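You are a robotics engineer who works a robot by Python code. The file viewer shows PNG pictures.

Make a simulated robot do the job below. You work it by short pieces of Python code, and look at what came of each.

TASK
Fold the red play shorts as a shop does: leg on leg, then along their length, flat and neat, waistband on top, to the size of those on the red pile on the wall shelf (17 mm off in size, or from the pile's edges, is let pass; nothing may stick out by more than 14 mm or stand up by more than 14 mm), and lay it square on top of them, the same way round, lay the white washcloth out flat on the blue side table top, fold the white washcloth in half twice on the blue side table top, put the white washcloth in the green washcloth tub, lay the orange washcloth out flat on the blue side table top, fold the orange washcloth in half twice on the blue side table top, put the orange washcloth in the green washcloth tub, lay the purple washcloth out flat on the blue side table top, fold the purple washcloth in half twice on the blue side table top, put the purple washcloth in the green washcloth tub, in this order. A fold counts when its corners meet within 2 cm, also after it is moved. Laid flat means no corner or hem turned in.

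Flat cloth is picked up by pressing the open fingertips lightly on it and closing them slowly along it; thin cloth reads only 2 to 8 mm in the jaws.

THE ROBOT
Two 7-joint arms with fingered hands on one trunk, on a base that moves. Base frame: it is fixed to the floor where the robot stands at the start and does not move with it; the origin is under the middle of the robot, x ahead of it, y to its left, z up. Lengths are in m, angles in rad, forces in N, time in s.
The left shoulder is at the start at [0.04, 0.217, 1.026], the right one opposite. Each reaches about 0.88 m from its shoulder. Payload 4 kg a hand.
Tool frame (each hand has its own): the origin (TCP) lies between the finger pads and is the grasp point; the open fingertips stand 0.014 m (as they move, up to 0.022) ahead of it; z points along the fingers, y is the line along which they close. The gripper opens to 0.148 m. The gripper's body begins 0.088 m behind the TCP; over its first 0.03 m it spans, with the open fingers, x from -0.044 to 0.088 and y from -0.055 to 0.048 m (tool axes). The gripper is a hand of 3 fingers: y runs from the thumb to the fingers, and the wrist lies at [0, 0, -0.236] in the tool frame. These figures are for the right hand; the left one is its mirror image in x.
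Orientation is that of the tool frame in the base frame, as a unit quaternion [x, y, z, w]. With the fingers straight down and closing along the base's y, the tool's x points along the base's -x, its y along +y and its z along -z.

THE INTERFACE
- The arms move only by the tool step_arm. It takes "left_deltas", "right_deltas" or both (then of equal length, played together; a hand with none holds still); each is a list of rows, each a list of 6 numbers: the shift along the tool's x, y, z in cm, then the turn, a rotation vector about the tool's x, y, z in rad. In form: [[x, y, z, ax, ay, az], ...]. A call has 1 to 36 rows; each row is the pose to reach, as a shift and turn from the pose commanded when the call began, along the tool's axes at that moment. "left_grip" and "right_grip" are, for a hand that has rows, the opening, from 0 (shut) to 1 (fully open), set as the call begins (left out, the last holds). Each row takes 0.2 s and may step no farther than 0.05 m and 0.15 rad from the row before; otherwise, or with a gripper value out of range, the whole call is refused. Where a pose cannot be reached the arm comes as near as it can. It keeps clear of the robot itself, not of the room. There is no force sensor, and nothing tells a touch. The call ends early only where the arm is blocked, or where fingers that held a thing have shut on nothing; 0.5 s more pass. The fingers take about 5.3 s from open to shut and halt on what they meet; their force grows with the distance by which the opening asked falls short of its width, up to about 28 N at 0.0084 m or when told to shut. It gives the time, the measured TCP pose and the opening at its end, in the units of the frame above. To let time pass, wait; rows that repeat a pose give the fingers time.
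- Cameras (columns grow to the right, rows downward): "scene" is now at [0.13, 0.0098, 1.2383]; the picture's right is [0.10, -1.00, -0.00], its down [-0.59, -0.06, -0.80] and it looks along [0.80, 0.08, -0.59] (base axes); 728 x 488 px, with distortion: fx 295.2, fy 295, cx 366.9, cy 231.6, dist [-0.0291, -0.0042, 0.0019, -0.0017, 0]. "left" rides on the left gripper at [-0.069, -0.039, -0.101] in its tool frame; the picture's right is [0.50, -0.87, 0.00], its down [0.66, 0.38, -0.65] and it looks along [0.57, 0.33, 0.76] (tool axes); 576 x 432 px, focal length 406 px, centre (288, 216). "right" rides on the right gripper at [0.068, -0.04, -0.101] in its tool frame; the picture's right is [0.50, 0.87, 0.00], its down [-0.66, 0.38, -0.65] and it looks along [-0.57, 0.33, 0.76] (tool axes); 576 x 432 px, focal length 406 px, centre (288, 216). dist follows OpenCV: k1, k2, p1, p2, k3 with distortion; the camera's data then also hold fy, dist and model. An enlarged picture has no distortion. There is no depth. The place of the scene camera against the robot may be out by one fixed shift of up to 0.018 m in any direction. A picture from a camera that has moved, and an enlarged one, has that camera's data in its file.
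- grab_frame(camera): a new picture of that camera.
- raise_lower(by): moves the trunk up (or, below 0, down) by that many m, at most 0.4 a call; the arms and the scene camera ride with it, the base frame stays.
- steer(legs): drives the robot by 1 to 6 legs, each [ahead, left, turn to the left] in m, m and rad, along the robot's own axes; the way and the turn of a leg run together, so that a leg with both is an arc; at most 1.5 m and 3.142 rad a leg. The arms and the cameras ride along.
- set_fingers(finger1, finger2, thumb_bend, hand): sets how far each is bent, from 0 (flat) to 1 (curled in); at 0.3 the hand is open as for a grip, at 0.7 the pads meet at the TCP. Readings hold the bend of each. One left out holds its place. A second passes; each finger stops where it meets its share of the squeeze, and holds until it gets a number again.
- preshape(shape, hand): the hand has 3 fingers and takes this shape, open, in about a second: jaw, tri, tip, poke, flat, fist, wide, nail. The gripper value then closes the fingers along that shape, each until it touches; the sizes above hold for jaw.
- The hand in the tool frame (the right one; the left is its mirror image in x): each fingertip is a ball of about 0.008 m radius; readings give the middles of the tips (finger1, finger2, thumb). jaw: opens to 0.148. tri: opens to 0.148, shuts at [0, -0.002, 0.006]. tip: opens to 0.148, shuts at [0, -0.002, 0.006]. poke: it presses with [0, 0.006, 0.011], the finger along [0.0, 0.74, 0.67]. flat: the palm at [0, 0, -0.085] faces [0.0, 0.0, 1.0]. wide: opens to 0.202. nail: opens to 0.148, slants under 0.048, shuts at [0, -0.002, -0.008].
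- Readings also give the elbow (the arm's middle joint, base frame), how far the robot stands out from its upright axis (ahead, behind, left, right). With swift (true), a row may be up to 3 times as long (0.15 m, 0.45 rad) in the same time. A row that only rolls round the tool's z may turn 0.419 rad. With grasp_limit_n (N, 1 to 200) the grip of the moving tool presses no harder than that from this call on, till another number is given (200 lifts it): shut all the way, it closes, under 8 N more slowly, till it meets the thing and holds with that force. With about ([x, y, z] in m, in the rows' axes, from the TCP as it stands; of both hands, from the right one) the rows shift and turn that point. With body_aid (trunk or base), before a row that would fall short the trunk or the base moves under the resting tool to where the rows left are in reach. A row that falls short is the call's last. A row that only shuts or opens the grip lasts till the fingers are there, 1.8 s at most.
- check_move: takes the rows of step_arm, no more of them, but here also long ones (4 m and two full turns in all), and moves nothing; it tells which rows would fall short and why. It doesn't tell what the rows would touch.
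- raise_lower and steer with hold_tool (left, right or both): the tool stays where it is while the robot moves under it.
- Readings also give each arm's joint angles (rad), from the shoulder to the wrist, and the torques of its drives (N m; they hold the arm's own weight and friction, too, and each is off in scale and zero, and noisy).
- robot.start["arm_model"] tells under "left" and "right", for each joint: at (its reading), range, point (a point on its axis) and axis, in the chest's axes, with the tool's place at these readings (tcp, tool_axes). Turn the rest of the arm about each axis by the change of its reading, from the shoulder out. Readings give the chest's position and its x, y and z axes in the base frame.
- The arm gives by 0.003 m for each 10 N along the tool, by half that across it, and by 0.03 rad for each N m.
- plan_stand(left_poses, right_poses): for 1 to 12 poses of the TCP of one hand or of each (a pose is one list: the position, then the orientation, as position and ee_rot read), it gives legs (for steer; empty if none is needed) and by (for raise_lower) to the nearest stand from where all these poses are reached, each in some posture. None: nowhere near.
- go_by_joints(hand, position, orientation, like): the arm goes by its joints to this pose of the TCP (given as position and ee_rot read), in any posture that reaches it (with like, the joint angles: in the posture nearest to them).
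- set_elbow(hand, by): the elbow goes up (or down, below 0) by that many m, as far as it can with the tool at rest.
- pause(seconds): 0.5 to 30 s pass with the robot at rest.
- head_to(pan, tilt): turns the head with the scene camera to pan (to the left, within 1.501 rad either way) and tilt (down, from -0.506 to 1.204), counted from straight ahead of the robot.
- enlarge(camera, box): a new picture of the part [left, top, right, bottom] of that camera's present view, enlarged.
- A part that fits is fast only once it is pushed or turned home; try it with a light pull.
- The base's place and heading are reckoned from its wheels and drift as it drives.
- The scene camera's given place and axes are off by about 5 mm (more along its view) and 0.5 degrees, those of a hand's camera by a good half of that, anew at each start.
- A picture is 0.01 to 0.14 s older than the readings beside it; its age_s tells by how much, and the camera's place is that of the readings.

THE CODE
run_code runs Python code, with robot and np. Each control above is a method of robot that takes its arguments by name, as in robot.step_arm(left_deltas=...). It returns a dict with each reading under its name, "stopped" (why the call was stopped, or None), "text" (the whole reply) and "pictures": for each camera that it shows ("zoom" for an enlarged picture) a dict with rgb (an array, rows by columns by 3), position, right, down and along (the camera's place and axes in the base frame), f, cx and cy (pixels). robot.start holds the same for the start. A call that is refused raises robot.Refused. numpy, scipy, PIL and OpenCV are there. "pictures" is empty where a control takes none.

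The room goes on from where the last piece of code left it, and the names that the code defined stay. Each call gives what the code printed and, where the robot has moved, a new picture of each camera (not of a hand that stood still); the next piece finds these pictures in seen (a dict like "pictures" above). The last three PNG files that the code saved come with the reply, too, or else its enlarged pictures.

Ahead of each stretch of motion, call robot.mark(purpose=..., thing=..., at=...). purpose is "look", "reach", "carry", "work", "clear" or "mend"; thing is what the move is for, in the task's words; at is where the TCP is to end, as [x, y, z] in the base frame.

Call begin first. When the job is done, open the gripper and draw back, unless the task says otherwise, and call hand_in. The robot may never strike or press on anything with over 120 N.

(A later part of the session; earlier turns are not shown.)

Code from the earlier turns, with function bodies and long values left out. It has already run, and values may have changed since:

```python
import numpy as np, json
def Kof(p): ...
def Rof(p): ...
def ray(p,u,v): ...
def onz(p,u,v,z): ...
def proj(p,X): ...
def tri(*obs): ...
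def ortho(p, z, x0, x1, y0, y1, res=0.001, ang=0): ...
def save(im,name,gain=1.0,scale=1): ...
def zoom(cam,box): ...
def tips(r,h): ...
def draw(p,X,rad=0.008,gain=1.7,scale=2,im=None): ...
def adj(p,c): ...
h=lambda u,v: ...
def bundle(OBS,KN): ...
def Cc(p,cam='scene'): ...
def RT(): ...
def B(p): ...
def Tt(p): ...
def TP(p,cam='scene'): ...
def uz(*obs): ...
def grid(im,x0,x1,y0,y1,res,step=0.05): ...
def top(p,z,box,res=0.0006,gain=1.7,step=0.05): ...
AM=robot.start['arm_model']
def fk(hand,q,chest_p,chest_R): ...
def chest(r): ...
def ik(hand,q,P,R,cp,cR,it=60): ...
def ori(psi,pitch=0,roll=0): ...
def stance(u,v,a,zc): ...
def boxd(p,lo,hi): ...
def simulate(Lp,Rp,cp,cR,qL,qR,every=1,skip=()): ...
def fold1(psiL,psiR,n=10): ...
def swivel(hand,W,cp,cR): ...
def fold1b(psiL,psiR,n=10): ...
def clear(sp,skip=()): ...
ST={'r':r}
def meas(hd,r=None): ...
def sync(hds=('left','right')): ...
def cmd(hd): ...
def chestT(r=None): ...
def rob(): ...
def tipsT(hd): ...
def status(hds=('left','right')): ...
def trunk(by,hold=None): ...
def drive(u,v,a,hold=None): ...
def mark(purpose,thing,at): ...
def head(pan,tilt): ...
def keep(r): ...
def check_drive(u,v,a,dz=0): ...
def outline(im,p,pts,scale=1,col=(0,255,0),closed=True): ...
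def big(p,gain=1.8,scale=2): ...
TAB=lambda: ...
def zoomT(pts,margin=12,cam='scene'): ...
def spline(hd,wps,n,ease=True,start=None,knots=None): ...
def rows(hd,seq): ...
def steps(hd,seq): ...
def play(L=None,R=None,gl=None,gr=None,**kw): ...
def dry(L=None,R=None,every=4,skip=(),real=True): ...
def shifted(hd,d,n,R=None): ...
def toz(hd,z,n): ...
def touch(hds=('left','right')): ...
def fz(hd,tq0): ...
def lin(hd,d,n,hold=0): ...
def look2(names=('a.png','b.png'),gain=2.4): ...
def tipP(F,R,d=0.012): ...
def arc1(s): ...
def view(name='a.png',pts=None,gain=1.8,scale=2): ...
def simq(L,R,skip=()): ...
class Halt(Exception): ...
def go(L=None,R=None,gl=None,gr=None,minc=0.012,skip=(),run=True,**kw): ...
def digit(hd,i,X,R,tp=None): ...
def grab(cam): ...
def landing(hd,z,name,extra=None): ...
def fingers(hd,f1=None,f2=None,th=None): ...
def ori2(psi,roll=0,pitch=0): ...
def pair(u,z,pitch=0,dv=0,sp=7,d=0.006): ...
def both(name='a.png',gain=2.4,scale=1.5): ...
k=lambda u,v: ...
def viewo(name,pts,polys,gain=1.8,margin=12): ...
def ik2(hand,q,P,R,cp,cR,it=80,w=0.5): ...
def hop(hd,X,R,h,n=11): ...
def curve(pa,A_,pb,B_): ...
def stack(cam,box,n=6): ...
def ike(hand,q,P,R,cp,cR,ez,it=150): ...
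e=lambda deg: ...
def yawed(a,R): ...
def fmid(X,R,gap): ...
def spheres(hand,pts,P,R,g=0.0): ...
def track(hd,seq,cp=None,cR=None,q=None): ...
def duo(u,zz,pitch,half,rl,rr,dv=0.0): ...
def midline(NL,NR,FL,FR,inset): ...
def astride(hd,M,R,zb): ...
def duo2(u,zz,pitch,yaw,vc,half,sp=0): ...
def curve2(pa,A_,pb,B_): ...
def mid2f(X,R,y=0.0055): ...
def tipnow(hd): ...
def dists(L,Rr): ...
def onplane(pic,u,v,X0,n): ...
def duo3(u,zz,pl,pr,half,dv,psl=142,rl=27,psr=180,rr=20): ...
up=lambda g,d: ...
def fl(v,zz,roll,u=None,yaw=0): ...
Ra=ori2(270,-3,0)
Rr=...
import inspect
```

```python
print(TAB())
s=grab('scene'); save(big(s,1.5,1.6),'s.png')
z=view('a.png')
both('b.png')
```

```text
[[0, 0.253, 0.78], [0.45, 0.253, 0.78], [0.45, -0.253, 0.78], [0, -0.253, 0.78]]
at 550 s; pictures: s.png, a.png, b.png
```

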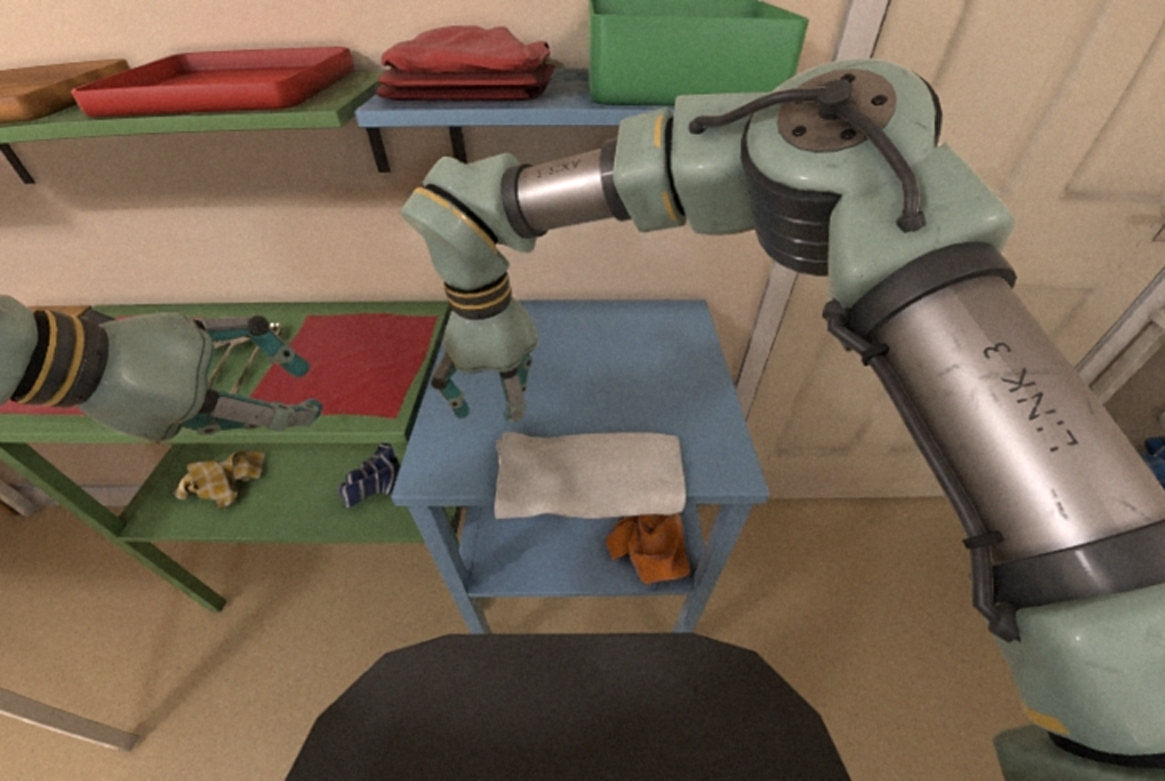

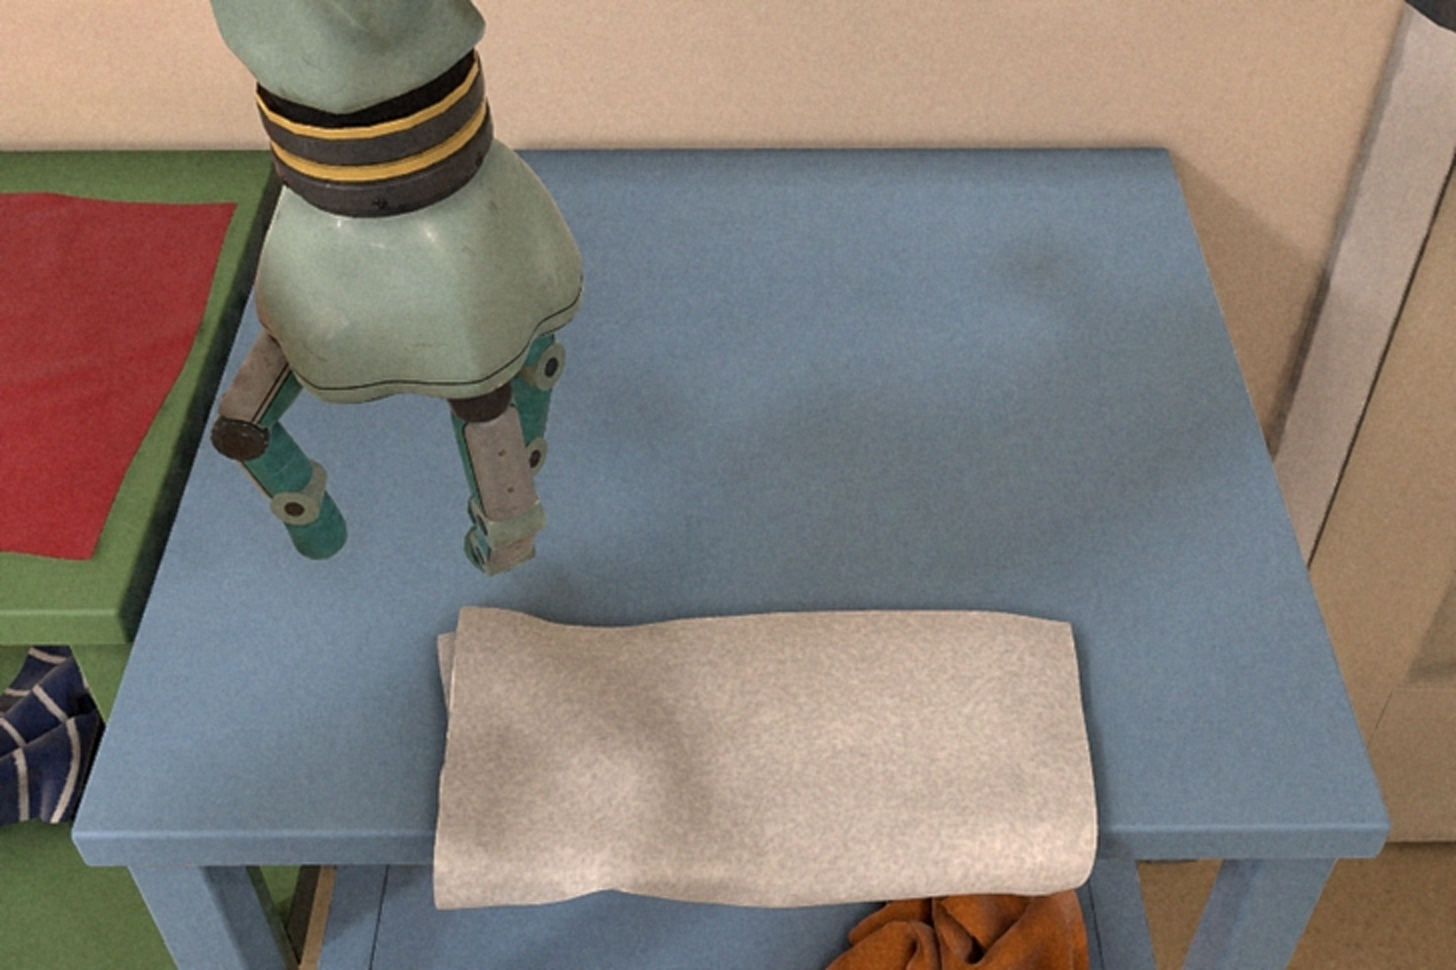

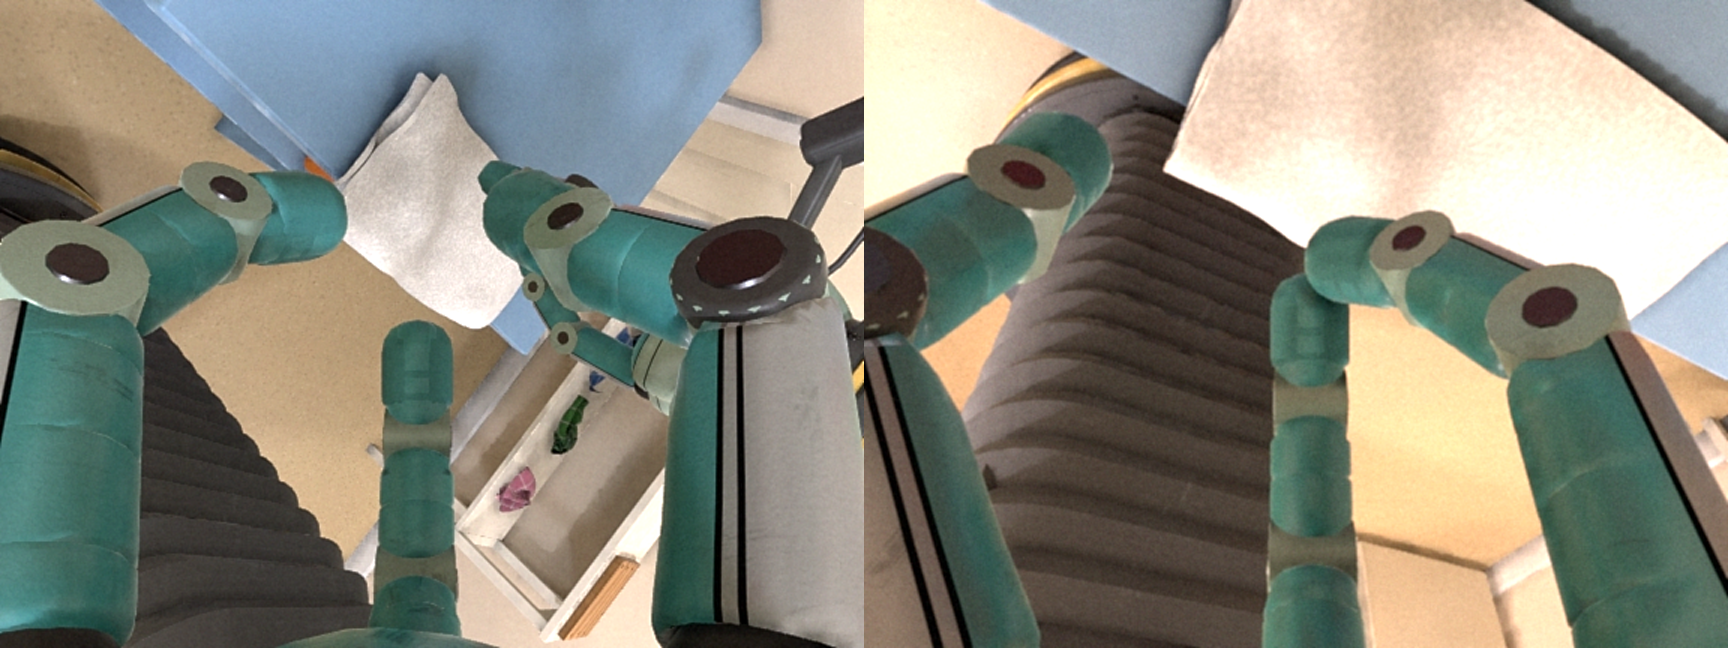

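```python
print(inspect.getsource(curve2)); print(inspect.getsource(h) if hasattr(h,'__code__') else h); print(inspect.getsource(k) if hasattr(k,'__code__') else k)
pl=TP(grab('left'),'left'); pr=TP(grab('right'),'right')
print('left tube end',tri((z,437/2,907/2),(pr,(1167-864)/1.5,169/1.5)))
print('right tube end',tri((z,1080/2,887/2),(pl,478/1.5,328/1.5)))
print('far-left top',tri((z,462/2,607/2),(pl,441/1.5,73/1.5)))
print('far-left bot',tri((z,438/2,634/2),(pl,421/1.5,73/1.5)))
A=[(437,907),(500,905),(560,900),(610,889),(660,897),(760,906),(860,903),(950,895),(1050,892),(1085,882)]
Br=[(1167,169),(1220,200),(1270,228),(1305,247)]
Bl=[(340,232),(365,256),(400,288),(440,313),(470,327)]
try:
    print(curve2(z,[(a/2,b/2) for a,b in A],pl,[(a/1.5,b/1.5) for a,b in Bl]))
except Exception as ex: print(ex)
try:
    print(curve2(z,[(a/2,b/2) for a,b in A],pr,[((a-864)/1.5,b/1.5) for a,b in Br]))
except Exception as ex: print(ex)
print(z['position'],pl['position'],pr['position'])
```

```text
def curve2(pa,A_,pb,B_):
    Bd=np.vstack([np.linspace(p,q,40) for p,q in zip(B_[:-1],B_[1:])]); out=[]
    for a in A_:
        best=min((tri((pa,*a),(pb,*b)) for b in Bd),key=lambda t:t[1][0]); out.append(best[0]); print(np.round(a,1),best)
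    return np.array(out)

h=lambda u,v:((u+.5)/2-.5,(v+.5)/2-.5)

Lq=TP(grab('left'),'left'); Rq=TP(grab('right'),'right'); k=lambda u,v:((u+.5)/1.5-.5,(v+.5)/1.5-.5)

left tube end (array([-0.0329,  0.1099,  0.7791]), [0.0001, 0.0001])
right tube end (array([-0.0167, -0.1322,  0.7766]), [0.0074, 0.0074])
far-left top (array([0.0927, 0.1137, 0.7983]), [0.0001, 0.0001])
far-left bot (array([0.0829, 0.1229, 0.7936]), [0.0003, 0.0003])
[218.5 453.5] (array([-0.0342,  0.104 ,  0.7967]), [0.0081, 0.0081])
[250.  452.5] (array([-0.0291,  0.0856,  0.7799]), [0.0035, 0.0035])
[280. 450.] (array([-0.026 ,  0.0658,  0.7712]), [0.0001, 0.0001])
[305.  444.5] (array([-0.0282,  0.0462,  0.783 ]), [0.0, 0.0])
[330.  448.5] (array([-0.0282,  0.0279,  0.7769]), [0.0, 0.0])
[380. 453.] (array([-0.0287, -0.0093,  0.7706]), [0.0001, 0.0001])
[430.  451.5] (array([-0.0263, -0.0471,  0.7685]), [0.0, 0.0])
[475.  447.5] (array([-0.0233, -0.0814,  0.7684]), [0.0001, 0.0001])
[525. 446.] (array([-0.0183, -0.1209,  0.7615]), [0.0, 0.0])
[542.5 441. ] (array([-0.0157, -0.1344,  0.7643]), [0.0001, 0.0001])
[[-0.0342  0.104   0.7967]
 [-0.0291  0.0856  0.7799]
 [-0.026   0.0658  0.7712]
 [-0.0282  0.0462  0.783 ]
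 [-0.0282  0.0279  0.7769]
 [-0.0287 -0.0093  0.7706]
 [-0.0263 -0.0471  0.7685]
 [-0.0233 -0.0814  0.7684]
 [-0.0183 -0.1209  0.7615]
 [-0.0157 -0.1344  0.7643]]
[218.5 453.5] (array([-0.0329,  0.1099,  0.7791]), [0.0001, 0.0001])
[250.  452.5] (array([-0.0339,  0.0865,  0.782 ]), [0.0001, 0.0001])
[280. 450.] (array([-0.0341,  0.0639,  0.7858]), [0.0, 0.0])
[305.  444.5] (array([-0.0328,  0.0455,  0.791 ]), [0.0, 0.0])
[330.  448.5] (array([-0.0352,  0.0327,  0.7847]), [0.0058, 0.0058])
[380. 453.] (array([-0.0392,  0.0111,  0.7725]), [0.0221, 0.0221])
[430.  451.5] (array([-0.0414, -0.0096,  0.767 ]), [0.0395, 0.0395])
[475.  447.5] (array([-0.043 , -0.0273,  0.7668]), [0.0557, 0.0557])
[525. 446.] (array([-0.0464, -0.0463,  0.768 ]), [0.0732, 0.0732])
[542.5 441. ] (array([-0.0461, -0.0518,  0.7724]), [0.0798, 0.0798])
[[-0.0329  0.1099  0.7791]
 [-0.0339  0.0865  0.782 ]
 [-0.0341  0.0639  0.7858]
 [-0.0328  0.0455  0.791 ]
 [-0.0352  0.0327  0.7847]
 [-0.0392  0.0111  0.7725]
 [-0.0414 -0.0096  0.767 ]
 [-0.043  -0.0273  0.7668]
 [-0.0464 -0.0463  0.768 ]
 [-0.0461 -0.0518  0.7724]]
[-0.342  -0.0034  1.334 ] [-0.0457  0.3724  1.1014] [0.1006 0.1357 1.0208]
at 550 s; pictures: none, as the robot has not moved
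```

```python
VL,VR=0.072,-0.104
R60=ori(180,60)
mark('mend','white washcloth',[-0.045,VL,0.757])
fingers('right',0.68,0.68,0.42); fingers('left',0.68,0.68,0.45)
Ls=spline('left',[mid2f([-0.06,0.19,0.90],ori2(180,-12,45)),mid2f([-0.066,0.09,0.79],ori(180,57)),mid2f([-0.052,VL,0.758],R60)],20)
Rs=spline('right',[mid2f([-0.03,-0.03,0.89],ori(228,25)),mid2f([-0.064,-0.098,0.79],ori(186,55)),mid2f([-0.046,VR,0.748],R60)],20)
dry(Ls,Rs,every=4)
```

```text
left rows 20 max step (np.float64(0.0186), 0.036)
right rows 20 max step (np.float64(0.0224), 0.108)
0  | l e0.000 q4 2.42 q6 1.21 q7 0.66 elb [-0.33  0.58  1.16] (0.248, 'gtop', 17) | r e0.000 q4 1.34 q6 1.51 q7 -0.72 elb [-0.08 -0.15  1.24] (0.149, 'shelf', 12) | arms 0.126 (17, 15)
4  | l e0.084 q4 2.48 q6 1.26 q7 1.11 elb [-0.29  0.57  1.16] (0.211, 'gtop', 17) | r e0.000 q4 1.87 q6 1.28 q7 0.11 elb [-0.08 -0.23  1.26] (0.192, 'top', 15) | arms 0.146 (17, 15)
8  | l e0.217 q4 2.48 q6 1.56 q7 2.13 elb [-0.14  0.41  1.27] (0.188, 'gtop', 17) | r e0.000 q4 2.23 q6 1.36 q7 0.89 elb [-0.09 -0.25  1.27] (0.179, 'top', 15) | arms 0.126 (12, 12)
12  | l e0.165 q4 2.48 q6 1.81 q7 2.97 elb [-0.11  0.07  1.25] (0.155, 'top', 15) | r e0.044 q4 2.48 q6 1.43 q7 1.97 elb [-0.1  -0.17  1.29] (0.157, 'top', 15) | arms 0.021 (12, 12)
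16  | l e0.138 q4 2.48 q6 2.01 q7 2.76 elb [-0.09  0.07  1.18] (0.127, 'top', 15) | r e0.131 q4 2.48 q6 1.91 q7 2.69 elb [-0.09 -0.06  1.2 ] (0.128, 'top', 15) | arms -0.032 (12, 12)
19  | l e0.153 q4 2.34 q6 2.01 q7 2.71 elb [-0.09  0.07  1.15] (0.105, 'top', 15) | r e0.180 q4 2.40 q6 1.98 q7 2.82 elb [-0.09 -0.06  1.15] (0.097, 'top', 15) | arms -0.069 (12, 12)
left hand would fall short: row 3, 4, 5, 6, 7, 8, 9, 10, 11, 12, 13, 14, 15, 16, 17, 18, 19, 20 (row 3: joint 4 at its end (1 is at the shoulder); short by 0.007 m and 0.017 rad; another posture of the arm reaches the last pose; with body_aid the robot looks for a place from which the rows are in reach)
right hand would fall short: row 13, 14, 15, 16, 17, 18, 19, 20 (row 13: joint 4, 5 at its end (1 is at the shoulder); short by 0.008 m and 0.052 rad; another posture of the arm reaches the last pose; with body_aid the robot looks for a place from which the rows are in reach)
left fingertips at the last pose, as now bent (base frame): [[0.351, 0.152, 0.759], [0.346, 0.132, 0.759], [0.377, 0.1
at 552 s; pictures: scene, right, left
```

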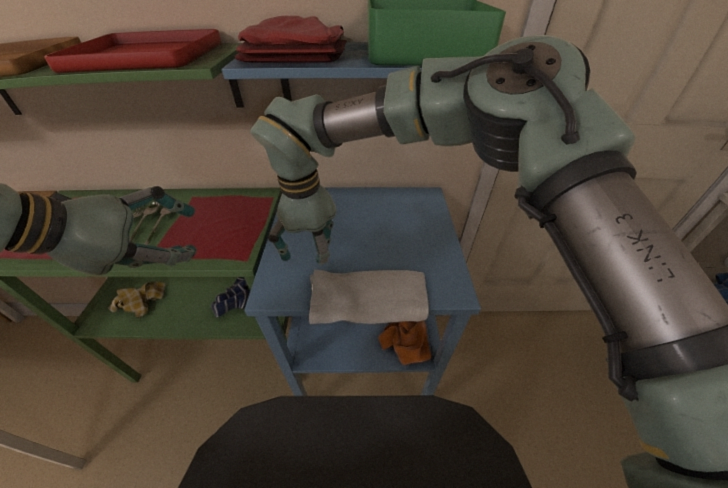

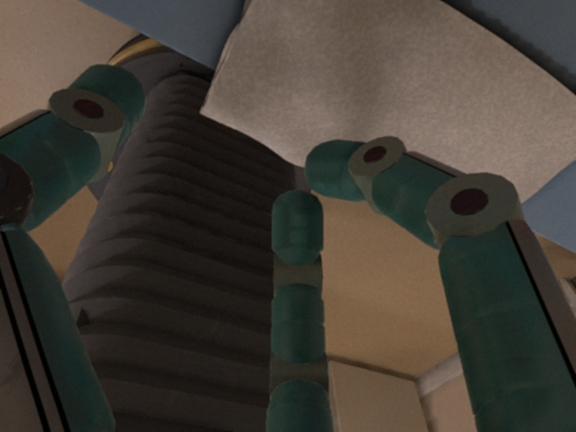

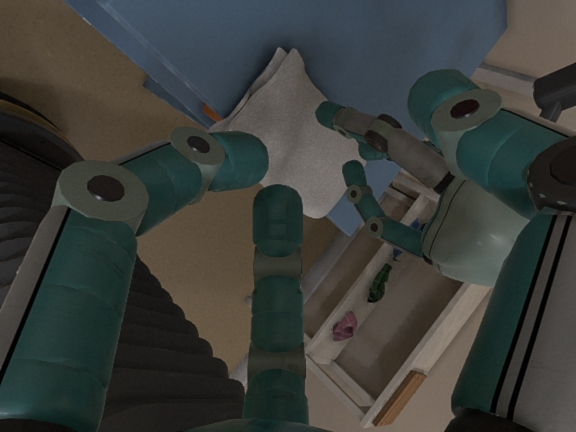

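```python
for hd in('left','right'):
    print(hd,[np.round(j['range'],2).tolist() for j in robot.start['arm_model'][hd]['joints']] if 'joints' in robot.start['arm_model'][hd] else robot.start['arm_model'][hd])
print(track('left',Ls)); print(track('right',Rs))
```

```text
left {'at': [2.03139, 0.52691, -1.64934, 1.56364, -1.9169, 2.14082, -1.25995], 'range': [[-1.15192, 2.96706], [-0.40143, 2.56563], [-2.56563, 2.56563], [0.03491, 2.51327], [-2.86234, 2.86234], [-2.86234, 2.86234], [-3.00197, 3.00197]], 'point': [[0.0353, 0.1466, 0.001], [0.0353, 0.2168, 0.0009], [0.1199, 0.2719, 0.0434], [0.332, 0.3746, 0.1472], [0.3985, 0.3136, 0.1728], [0.4909, 0.1516, 0.2026], [0.4913, 0.1516, 0.1476]], 'axis': [[0.0, -1.0, 0.0002], [-0.4486, 0.0002, 0.8937], [-0.7725, -0.503, -0.3876], [0.4119, 0.0677, -0.9087], [-0.4889, 0.858, -0.1577], [0.2609, 0.824, 0.5029], [-0.008, -0.0007, 1.0]], 'slides': [False, False, False, False, False, False, False], 'tcp': [0.4928, 0.1517, -0.0331], 'tool_axes': [[-1.0, 0.0, -0.008], [0.0, 1.0, 0.0008], [0.008, 0.0007, -1.0]]}
right {'at': [1.92196, 0.67841, -1.37497, 1.91847, -2.03697, 2.35462, 2.01935], 'range': [[-1.15192, 2.96706], [-0.40143, 2.56563], [-2.56563, 2.56563], [0.03491, 2.51327], [-2.86234, 2.86234], [-2.86234, 2.86234], [-3.00197, 3.00197]], 'point': [[0.0353, -0.1462, 0.001], [0.0353, -0.2164, 0.001], [0.1153, -0.2851, 0.0308], [0.3172, -0.4226, 0.112], [0.3635, -0.3497, 0.1487], [0.4069, -0.1736, 0.2017], [0.4073, -0.1736, 0.1467]], 'axis': [[0.0, -1.0, 0.0002], [0.3483, -0.0002, -0.9374], [0.7298, -0.6275, 0.2713], [-0.4561, -0.1513, 0.877], [0.2301, 0.9319, 0.2805], [-0.3723, 0.78, -0.5029], [0.0068, -0.0003, -1.0]], 'slides': [False, False, False, False, False, False, False], 'tcp': [0.4085, -0.1737, -0.034], 'tool_axes': [[-1.0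, -0.0003, -0.0068], [-0.0003, 1.0, -0.0003], [0.0068, -0.0003, -1.0]]}
(np.float64(0.2182), (0.0, 2), (0.105, 'top', 15), array([ 1.7 , -0.4 , -2.57,  2.34, -2.86,  2.03,  2.69]), array([-0.09,  0.06,  1.14]))
(np.float64(0.1649), (0.0, 2), (0.097, 'top', 15), array([ 1.69, -0.4 , -2.57,  2.4 , -2.86,  2.03,  2.77]), array([-0.09, -0.05,  1.14]))
at 552 s; pictures: none, as the robot has not moved
```

```python
cp,cR=chestT(); print(cp)
rng=np.random.default_rng(0)
def postures(hd,pose,cp,n=60):
    lo,hi=np.array(AM[hd]['range']).T; out=[]
    for _ in range(n):
        q,er,pts,m,j=ik2(hd,rng.uniform(lo,hi),pose[0],pose[1],cp,cR)
        if er<1e-3: out.append((round(pts[3][2],2),round(m,2),j,np.round(q,2).tolist(),np.round(pts[3],2).tolist()))
    return sorted(out)
for hd,v in(('left',VL),('right',VR)):
    print(hd)
    for o in postures(hd,mid2f([-0.046,v,0.75],ori(180,55)),cp): print('  ',o)
```

```text
[-0.4564  0.0066  1.1222]
left
   (np.float64(0.76), 0.22, 4, [-0.18, -0.07, -0.56, 2.3, -0.12, -1.52, -2.32], [-0.46, 0.18, 0.76])
   (np.float64(0.76), 0.22, 4, [-0.18, -0.07, -0.56, 2.3, -0.12, -1.52, -2.32], [-0.46, 0.18, 0.76])
   (np.float64(0.76), 0.22, 4, [-0.18, -0.07, -0.56, 2.3, 2.14, 1.52, -0.07], [-0.46, 0.18, 0.76])
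   (np.float64(0.76), 0.22, 4, [-0.18, -0.06, -0.56, 2.3, -0.12, -1.52, -2.32], [-0.46, 0.18, 0.76])
   (np.float64(0.76), 0.22, 4, [-0.14, -0.01, -0.62, 2.3, 2.11, 1.58, -0.01], [-0.45, 0.2, 0.76])
   (np.float64(0.76), 0.22, 4, [0.01, 0.17, -0.81, 2.3, 0.0, -1.78, -1.89], [-0.4, 0.26, 0.76])
   (np.float64(0.8), 0.22, 4, [0.34, 0.37, -1.21, 2.3, 1.95, 2.13, 0.39], [-0.29, 0.33, 0.8])
   (np.float64(0.86), 0.22, 4, [0.73, 0.43, -1.64, 2.3, 1.96, 2.4, 0.64], [-0.19, 0.35, 0.86])
   (np.float64(0.87), 0.22, 4, [0.74, 0.42, -1.66, 2.3, 1.96, 2.41, 0.65], [-0.19, 0.35, 0.87])
   (np.float64(0.88), 0.22, 4, [0.79, 0.42, -1.72, 2.3, 1.97, 2.44, 0.69], [-0.18, 0.34, 0.88])
   (np.float64(0.9), 0.22, 4, [0.91, 0.39, -1.85, 2.3, 0.82, -2.49, -0.38], [-0.15, 0.34, 0.9])
   (np.float64(0.96), 0.22, 4, [1.13, 0.31, -2.11, 2.3, 1.02, -2.54, -0.05], [-0.1, 0.31, 0.96])
   (np.float64(0.99), 0.22, 4, [1.24, 0.24, -2.23, 2.3, 1.09, -2.53, 0.11], [-0.09, 0.28, 0.99])
right
   (np.float64(0.76), 0.15, 4, [-0.23, -0.07, -0.39, 2.36, 2.31, 1.46, -0.18], [-0.48, -0.18, 0.76])
   (np.float64(0.76), 0.15, 4, [-0.23, -0.07, -0.39, 2.36, 2.31, 1.46, -0.18], [-0.48, -0.18, 0.76])
   (np.float64(0.76), 0.15, 4, [-0.15, 0.1, -0.54, 2.36, 0.02, -1.58, -2.21], [-0.45, -0.23, 0.76])
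   (np.float64(0.77), 0.15, 4, [0.03, 0.32, -0.79, 2.36, 0.1, -1.78, -1.8], [-0.39, -0.31, 0.77])
   (np.float64(0.78), 0.15, 4, [0.08, 0.37, -0.86, 2.36, 0.13, -1.83, -1.71], [-0.37, -0.32, 0.78])
   (np.float64(0.78), 0.15, 4, [0.12, 0.4, -0.92, 2.36, 2.1, 1.87, 0.32], [-0.36, -0.33, 0.78])
   (np.float64(0.8), 0.15, 4, [0.21, 0.45, -1.03, 2.36, 0.21, -1.94, -1.49], [-0.34, -0.35, 0.8])
   (np.float64(0.82), 0.15, 4, [0.35, 0.51, -1.19, 2.36, 0.29, -2.04, -1.28], [-0.3, -0.37, 0.82])
   (np.float64(0.82), 0.15, 4, [0.4, 0.53, -1.26, 2.36, 2.06, 2.08, 0.53], [-0.28, -0.37, 0.82])
   (np.float64(0.83), 0.15, 4, [0.46, 0.55, -1.33, 2.36, 2.05, 2.11, 0.57], [-0.27, -0.38, 0.83])
   (np.float64(0.85), 0.15, 4, [0.58, 0.56, -1.47, 2.36, 0.44, -2.18, -0.96], [-0.24, -0.38, 0.85])
   (np.float64(0.86), 0.15, 4, [0.63, 0.57, -1.53, 2.36, 0.47, -2.21, -0.88], [-0.23, -0.38, 0.86])
   (np.float64(0.86), 0.15, 4, [0.63, 0.57, -1.53, 2.36, 2.05, 2.21, 0.69], [-0.23, -0.38, 0.86])
   (np.float64(0.87), 0.15, 4, [0.69, 0.57, -1.6, 2.36, 0.51, -2.24, -0.81], [-0.22, -0.38, 0.87])
   (np.float64(0.89), 0.15, 4, [0.77, 0.56, -1.7, 2.36, 0.57, -2.28, -0.69], [-0.2, -0.38, 0.89])
   (np.float64(0.9), 0.15, 4, [0.83, 0.55, -1.77, 2.36, 0.61, -2.31, -0.61], [-0.18, -0.38, 0.9])
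   (np.float64(0.9), 0.15, 4, [0.85, 0.55, -1.79, 2.36, 2.06, 2.32, 0.85], [-0.18, -0.38, 0.9])
   (np.float64(0.9), 0.15, 4, [0.85, 0.55, -1.79, 2.36, 2.06, 2.32, 0.85], [-0.18, -0.38, 0.9])
   (np.float64(0.98), 0.15, 4, [1.21, 0.4, -2.23, 2.36, 0.89, -2.43, -0.06], [-0.11, -0.33, 0.98])
   (np.float64(0.98), 0.15, 4, [1.21, 0.4, -2.23, 2.36, 0.89, -2.43, -0.06], [-0.11, -0.33, 0.98])
   (np.float64(0.98), 0.15, 4, [1.21, 0.4, -2.23, 2.36, 0.89, -2.43, -0.06], [-0.11, -0.33, 0.98])
   (np.float64(0.98), 0.15, 4, [1.21, 0.4, -2.23, 2.36, 0.89, -2.43, -0.06], [-0.11, -0.33, 0.98])
at 552 s; pictures: none, as the robot has not moved
```

```python
def fam(hd,pose,cp,q0=None):
    best=None
    seeds=[[1.9,0.6,-1.6,1.8,-1.95,1.8,s] for s in(-1,0.5,2)]+[[1.6,0.9,-1.9,2.1,-2.2,1.5,1.5],[2.2,0.9,-1.9,2.1,-1.8,1.2,1.5]]
    for s in seeds:
        q,er,pts,m,j=ik2(hd,s,pose[0],pose[1],cp,cR,it=60)
        if er<1e-3 and q[4]<0 and q[5]>0 and (best is None or m>best[0]): best=(round(m,2),j,np.round(q,2).tolist(),np.round(pts[3],2).tolist())
    return best
UC=0.055
for cu in(-0.456,-0.50,-0.54,-0.58):
  for cz in(0.92,1.0,1.06,1.12):
    c=np.array([cu,0.006,cz]); o=[]
    for hd,pose in(('left',mid2f([-0.04,VL,0.755],ori(180,50))),('right',mid2f([-0.04,VR,0.75],ori(180,50))),('right',mid2f([-0.04,VR,0.75],ori(180,60))),('left',duo2(0.15,0.93,31,0,-0.152,0.088)[0]),('right',mid2f([UC,-0.30,0.75],ori2(270,55,0))),('right',fl(-0.06,0.81,-10))):
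        b=fam(hd,pose,c); o.append(None if b is None else b[:2])
    print(cu,cz,o)
```

```text
-0.456 0.92 [None, None, None, (0.37, 2), (1.03, 7), (0.62, 2)]
-0.456 1.0 [None, None, None, (0.41, 2), (0.92, 7), (0.63, 2)]
-0.456 1.06 [None, None, None, (0.42, 2), (0.81, 7), (0.63, 2)]
-0.456 1.12 [None, None, None, (0.42, 2), (0.68, 7), (0.62, 2)]
-0.5 0.92 [(0.06, 4), None, None, (0.29, 2), (0.9, 7), (0.54, 2)]
-0.5 1.0 [None, None, None, (0.35, 2), (0.79, 7), (0.57, 2)]
-0.5 1.06 [None, None, None, (0.37, 2), (0.67, 7), (0.57, 2)]
-0.5 1.12 [None, None, None, (0.38, 2), (0.48, 7), (0.56, 2)]
-0.54 0.92 [(0.11, 5), (0.0, 5), None, (0.14, 2), (0.62, 4), (0.44, 2)]
-0.54 1.0 [None, None, None, (0.26, 2), (0.49, 4), (0.48, 2)]
-0.54 1.06 [None, None, None, (0.29, 2), None, (0.49, 2)]
-0.54 1.12 [None, None, None, (0.31, 2), None, (0.47, 2)]
-0.58 0.92 [(0.14, 5), (0.05, 5), None, None, None, (0.25, 2)]
-0.58 1.0 [None, None, None, None, None, (0.34, 2)]
-0.58 1.06 [None, None, None, (0.11, 2), None, (0.35, 2)]
-0.58 1.12 [None, None, None, (0.16, 2), None, (0.32, 2)]
at 552 s; pictures: none, as the robot has not moved
```

```python
for cu,cz in((-0.456,1.12),(-0.456,1.0),(-0.50,1.0),(-0.52,1.06),(-0.52,0.95)):
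  c=np.array([cu,0.006,cz])
  for pit in(40,50):
    o=[]
    for yw in(0,20,35,50,65):
        a=fam('left',mid2f([-0.035,VL,0.755],yawed(-yw,ori(180,pit))),c); b=fam('right',mid2f([-0.035,VR,0.75],yawed(yw,ori(180,pit))),c)
        o.append((yw,None if a is None else a[:2],None if b is None else b[:2]))
    print(cu,cz,pit,o)
```

```text
-0.456 1.12 40 [(0, None, None), (20, None, None), (35, None, None), (50, None, (0.1, 5)), (65, (0.36, 4), (0.38, 4))]
-0.456 1.12 50 [(0, None, None), (20, None, None), (35, None, None), (50, None, (0.13, 5)), (65, (0.38, 4), (0.41, 4))]
-0.456 1.0 40 [(0, (0.05, 4), None), (20, None, None), (35, None, (0.01, 4)), (50, (0.1, 4), (0.1, 4)), (65, (0.21, 4), (0.22, 4))]
-0.456 1.0 50 [(0, None, None), (20, None, None), (35, None, None), (50, (0.05, 4), (0.06, 4)), (65, (0.19, 4), (0.22, 4))]
-0.5 1.0 40 [(0, (0.11, 5), (0.0, 5)), (20, None, None), (35, (0.1, 5), (0.14, 5)), (50, (0.26, 4), (0.26, 4)), (65, (0.37, 4), (0.39, 4))]
-0.5 1.0 50 [(0, None, None), (20, None, None), (35, None, None), (50, (0.2, 5), (0.22, 4)), (65, (0.35, 4), (0.37, 4))]
-0.52 1.06 40 [(0, None, None), (20, None, None), (35, None, (0.04, 5)), (50, (0.29, 5), (0.38, 5)), (65, (0.51, 4), (0.52, 4))]
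-0.52 1.06 50 [(0, None, None), (20, None, None), (35, None, None), (50, (0.17, 5), (0.29, 5)), (65, (0.49, 4), (0.52, 4))]
-0.52 0.95 40 [(0, (0.24, 4), (0.18, 4)), (20, (0.2, 4), (0.16, 4)), (35, (0.23, 4), (0.21, 4)), (50, (0.31, 4), (0.31, 4)), (65, (0.44, 4), (0.44, 4))]
-0.52 0.95 50 [(0, (0.0, 5), None), (20, None, None), (35, (0.01, 5), (0.08, 5)), (50, (0.24, 4), (0.25, 4)), (65, (0.39, 4), (0.42, 4))]
at 552 s; pictures: none, as the robot has not moved
```

```python
for cu in(-0.50,-0.52,-0.54):
  for cz in(0.84,0.88,0.92,0.96):
    c=np.array([cu,0.006,cz]); o=[]
    for hd,pose in(('left',mid2f([-0.035,VL,0.757],ori(180,45))),('right',mid2f([-0.035,VR,0.75],ori(180,45))),('right',mid2f([-0.035,VR,0.75],ori(180,52))),('left',duo2(0.14,0.92,35,0,-0.152,0.088)[0]),('left',duo2(0.01,0.80,40,0,-0.152,0.088)[0]),('right',duo2(0.0,0.80,40,0,-0.152,0.088)[1]),('right',mid2f([UC,-0.30,0.75],ori2(270,55,0))),('right',fl(-0.155,0.884,5)),('right',fl(-0.06,0.81,-10))):
        b=fam(hd,pose,c); o.append(None if b is None else b[:2])
    print(cu,cz,o)
```

```text
-0.5 0.84 [(0.17, 4), (0.1, 4), (0.01, 4), (0.27, 2), (0.46, 2), (0.27, 4), (0.93, 6), (0.66, 3), (0.48, 2)]
-0.5 0.88 [(0.14, 4), (0.07, 4), None, (0.32, 2), (0.44, 2), (0.22, 4), (0.94, 7), (0.72, 6), (0.52, 2)]
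-0.5 0.92 [(0.12, 4), (0.05, 4), None, (0.36, 2), (0.43, 2), (0.18, 4), (0.9, 7), (0.8, 6), (0.54, 2)]
-0.5 0.96 [(0.1, 5), None, None, (0.38, 2), (0.39, 2), (0.16, 4), (0.85, 7), (0.84, 3), (0.56, 2)]
-0.52 0.84 [(0.23, 4), (0.16, 4), (0.08, 4), (0.21, 2), (0.46, 2), (0.34, 4), (0.81, 4), (0.62, 3), (0.43, 2)]
-0.52 0.88 [(0.2, 4), (0.13, 4), (0.06, 4), (0.28, 2), (0.44, 2), (0.29, 4), (0.83, 4), (0.7, 6), (0.47, 2)]
-0.52 0.92 [(0.19, 4), (0.12, 4), None, (0.32, 2), (0.43, 2), (0.25, 4), (0.82, 7), (0.79, 3), (0.5, 2)]
-0.52 0.96 [(0.12, 5), (0.0, 5), None, (0.35, 2), (0.4, 2), (0.23, 4), (0.77, 7), (0.82, 3), (0.52, 2)]
-0.54 0.84 [(0.3, 4), (0.23, 4), (0.14, 4), (0.09, 2), (0.46, 2), (0.41, 4), (0.6, 4), (0.56, 3), (0.35, 2)]
-0.54 0.88 [(0.27, 4), (0.2, 4), (0.09, 5), (0.22, 2), (0.44, 2), (0.36, 4), (0.63, 4), (0.68, 6), (0.41, 2)]
-0.54 0.92 [(0.25, 4), (0.17, 5), None, (0.27, 2), (0.43, 2), (0.32, 4), (0.62, 4), (0.75, 2), (0.44, 2)]
-0.54 0.96 [(0.14, 5), (0.04, 5), None, (0.31, 2), (0.4, 2), (0.31, 4), (0.58, 4), (0.79, 3), (0.47, 2)]
at 552 s; pictures: none, as the robot has not moved
```

```python
mark('mend','white washcloth',[-0.045,VL,0.757])
r=drive(-0.545,-0.0013,0.0,hold='left'); print(r['stopped']); status()
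r=trunk(0.90-ST['r']['chest position'][2],hold='both'); print(r['stopped']); status()
R45=ori(180,45)
Ls=spline('left',[mid2f([-0.055,0.19,0.90],ori2(180,-12,40)),mid2f([-0.066,0.09,0.79],ori(180,44)),mid2f([-0.052,VL,0.758],R45)],20)
Rs=spline('right',[mid2f([-0.05,-0.03,0.88],ori(228,20)),mid2f([-0.062,-0.098,0.79],ori(186,42)),mid2f([-0.046,VR,0.749],R45)],20)
dry(Ls,Rs,every=4)
```

```text
None
left tcp [-0.0388  0.2694  1.0186] err mm [0. 0. 0.] rot 0.000 gap 0.046 bend [0.68, 0.68, 0.45] 
   q [2.039, 1.23, -1.862, 2.145, -1.894, 1.103, 0.553] elb [-0.364  0.557  1.181] (0.251, 'gtop', 17)
right tcp [-0.0501  0.0861  0.9211] err mm [0. 0. 0.] rot 0.000 gap 0.0513 bend [0.68, 0.68, 0.43] 
   q [1.927, -0.105, -2.002, 1.319, -1.555, 1.532, -0.754] elb [-0.163 -0.146  1.237] (0.206, 'top', 15)
arms 0.108 t 554.0 chest z 1.1221 robot [-0.543   0.0071 -0.007 ] stopped None
None
left tcp [-0.0394  0.2692  1.02  ] err mm [0. 0. 0.] rot 0.000 gap 0.046 bend [0.68, 0.68, 0.45] 
   q [2.416, 1.009, -1.73, 1.723, -1.632, 1.607, 0.201] elb [-0.353  0.516  1.061] (0.253, 'gtop', 17)
right tcp [-0.0505  0.0865  0.9224] err mm [0. 0. 0.] rot 0.000 gap 0.0513 bend [0.68, 0.68, 0.43] 
   q [2.278, -0.188, -1.991, 0.909, -1.428, 2.056, -1.3] elb [-0.23  -0.116  1.122] (0.207, 'top', 15)
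arms 0.107 t 557.8 chest z 0.9001 robot [-0.543   0.0071 -0.007 ] stopped None
left rows 20 max step (np.float64(0.0186), 0.027)
right rows 20 max step (np.float64(0.021), 0.101)
0  | l e0.000 q4 1.73 q6 1.59 q7 0.22 elb [-0.35  0.51  1.06] (0.25, 'gtop', 17) | r e0.000 q4 0.92 q6 2.04 q7 -1.27 elb [-0.23 -0.12  1.12] (0.207, 'top', 15) | arms 0.110 (17, 15)
4  | l e0.000 q4 2.00 q6 1.46 q7 0.54 elb [-0.34  0.51  1.05] (0.209, 'gtop', 17) | r e0.000 q4 1.38 q6 1.71 q7 -0.60 elb [-0.23 -0.22  1.14] (0.198, 'top', 15) | arms 0.135 (16, 15)
8  | l e0.000 q4 2.22 q6 1.42 q7 0.91 elb [-0.31  0.49  1.06] (0.184, 'gtop', 17) | r e0.000 q4 1.72 q6 1.50 q7 0.03 elb [-0.24 -0.28  1.15] (0.178, 'top', 15) | arms 0.136 (15, 15)
12  | l e0.000 q4 2.34 q6 1.52 q7 1.26 elb [-0.26  0.43  1.07] (0.153, 'top', 15) | r e0.000 q4 2.05 q6 1.35 q7 0.72 elb [-0.25 -0.33  1.13] (0.152, 'top', 15) | arms 0.118 (15, 15)
16  | l e0.000 q4 2.36 q6 1.67 q7 1.52 elb [-0.21  0.34  1.07] (0.121, 'top', 15) | r e0.000 q4 2.33 q6 1.43 q7 1.43 elb [-0.24 -0.34  1.11] (0.12, 'top', 15) | arms 0.076 (12, 12)
19  | l e0.000 q4 2.31 q6 1.67 q7 1.57 elb [-0.19  0.32  1.06] (0.095, 'top', 15) | r e0.000 q4 2.35 q6 1.49 q7 1.65 elb [-0.21 -0.34  1.07] (0.086, 'top', 15) | arms 0.066 (12, 12)
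every row is in reach
left fingertips at the last pose, as now bent (base frame): [[0.351, 0.153, 0.756], [0.347, 0.133, 0.756], [0.391, 0.134, 0.799]]
right fingertips at the last pose, as now bent (base frame): [[0.315, -0.041, 0.748], [0.319, -0.022, 0.748], [0.363, -0.041, 0.795]]
at 558 s; pictures: scene, right
```

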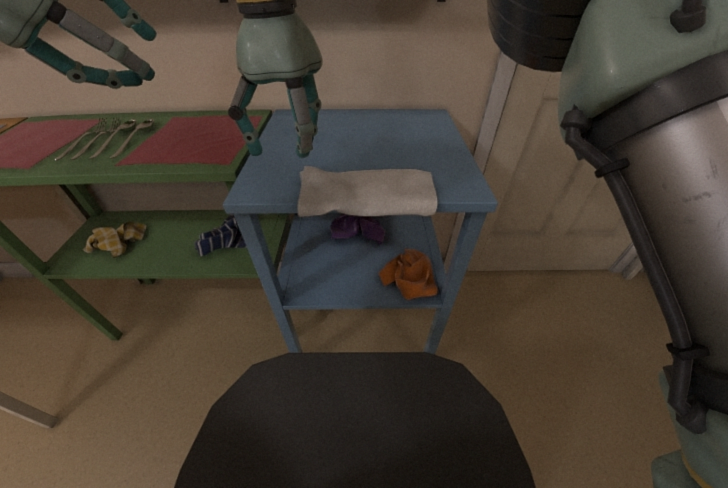

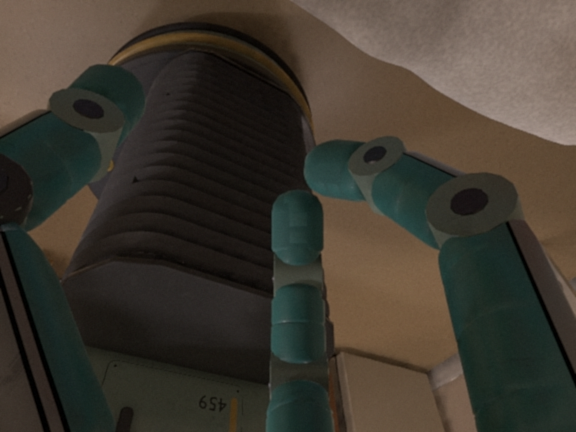

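```python
z1=z
z=view('a.png',pts=[[0,0.27,0.74],[0.3,0.27,0.78],[0.3,-0.27,0.78],[0,-0.27,0.74]])
for X in [[-0.003,0.253,0.78],[-0.003,-0.253,0.78],[-0.003,0.253,0.752],[-0.003,-0.253,0.752],[0.45,-0.253,0.78],[-0.0329,0.1099,0.7791],[0.0927,0.1137,0.7983],[0.0829,0.1229,0.7936]]:
    print(X,np.round(np.array(proj(z,X))*2+0.5,1))
```

```text
[-0.003, 0.253, 0.78] [[ 72.8 628.7]]
[-0.003, -0.253, 0.78] [[1389.1  621.5]]
[-0.003, 0.253, 0.752] [[ 96.7 684.5]]
[-0.003, -0.253, 0.752] [[1367.1  677. ]]
[0.45, -0.253, 0.78] [[1142.3  171.7]]
[-0.0329, 0.1099, 0.7791] [[435.7 678.9]]
[0.0927, 0.1137, 0.7983] [[466.  452.8]]
[0.0829, 0.1229, 0.7936] [[442.4 475. ]]
at 558 s; pictures: a.png
```

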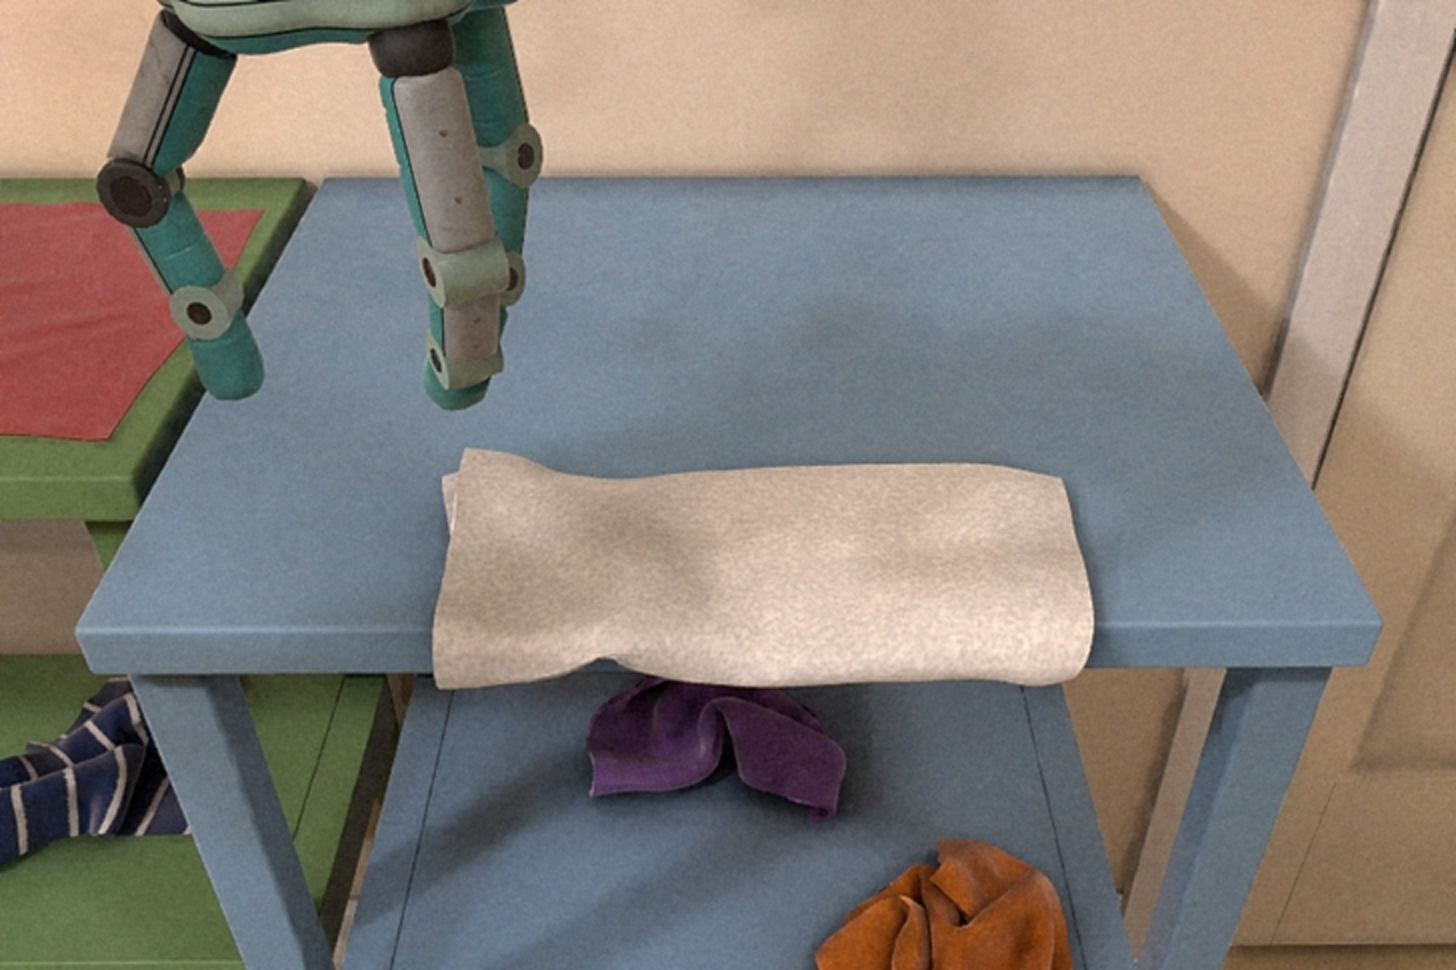

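```python
fingers('right',0.68,0.68,0.36)
VL=0.076
Ls=spline('left',[mid2f([-0.055,0.19,0.90],ori2(180,-12,40)),mid2f([-0.066,0.09,0.79],ori(180,44)),mid2f([-0.054,VL,0.757],R45)],18)
Rs=spline('right',[mid2f([-0.05,-0.03,0.88],ori(228,20)),mid2f([-0.062,-0.098,0.79],ori(186,42)),mid2f([-0.046,VR,0.748],R45)],18)
go(Ls,Rs); status(); print(tipsT('left'),tipsT('right'))
both('b.png'); z=view('a.png',pts=[[0,0.2,0.72],[0.15,0.2,0.82],[0.15,-0.2,0.82],[0,-0.2,0.72]])
```

```text
plan: rows 18 room (0.085, 'top', 15, 'right', 17) arms (0.07, 12, 12, 17) ik 0.0002
left tcp [-0.0548  0.0758  0.7641] err mm [-0.5 -0.2 -1. ] rot 0.002 gap 0.046 bend [0.68, 0.68, 0.45] 
   q [2.068, 0.367, -2.002, 2.346, -2.658, 1.689, 1.583] elb [-0.19   0.324  1.057] (0.096, 'top', 15)
right tcp [-0.0467 -0.1052  0.7549] err mm [-0.4 -1.2 -1.2] rot 0.007 gap 0.0638 bend [0.68, 0.68, 0.38] 
   q [2.129, 0.433, -2.143, 2.37, -2.676, 1.532, 1.648] elb [-0.209 -0.345  1.068] (0.085, 'top', 15)
arms 0.072 t 563.4 chest z 0.8995 robot [-0.543   0.0071 -0.007 ] stopped None
[[-0.0543  0.0856  0.7558]
 [-0.055   0.0655  0.7557]
 [-0.0117  0.0755  0.798 ]] [[-0.0466 -0.1157  0.7464]
 [-0.0462 -0.0954  0.7471]
 [ 0.0091 -0.1052  0.8022]]
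at 563 s; pictures: scene, right, left, b.png, a.png
```

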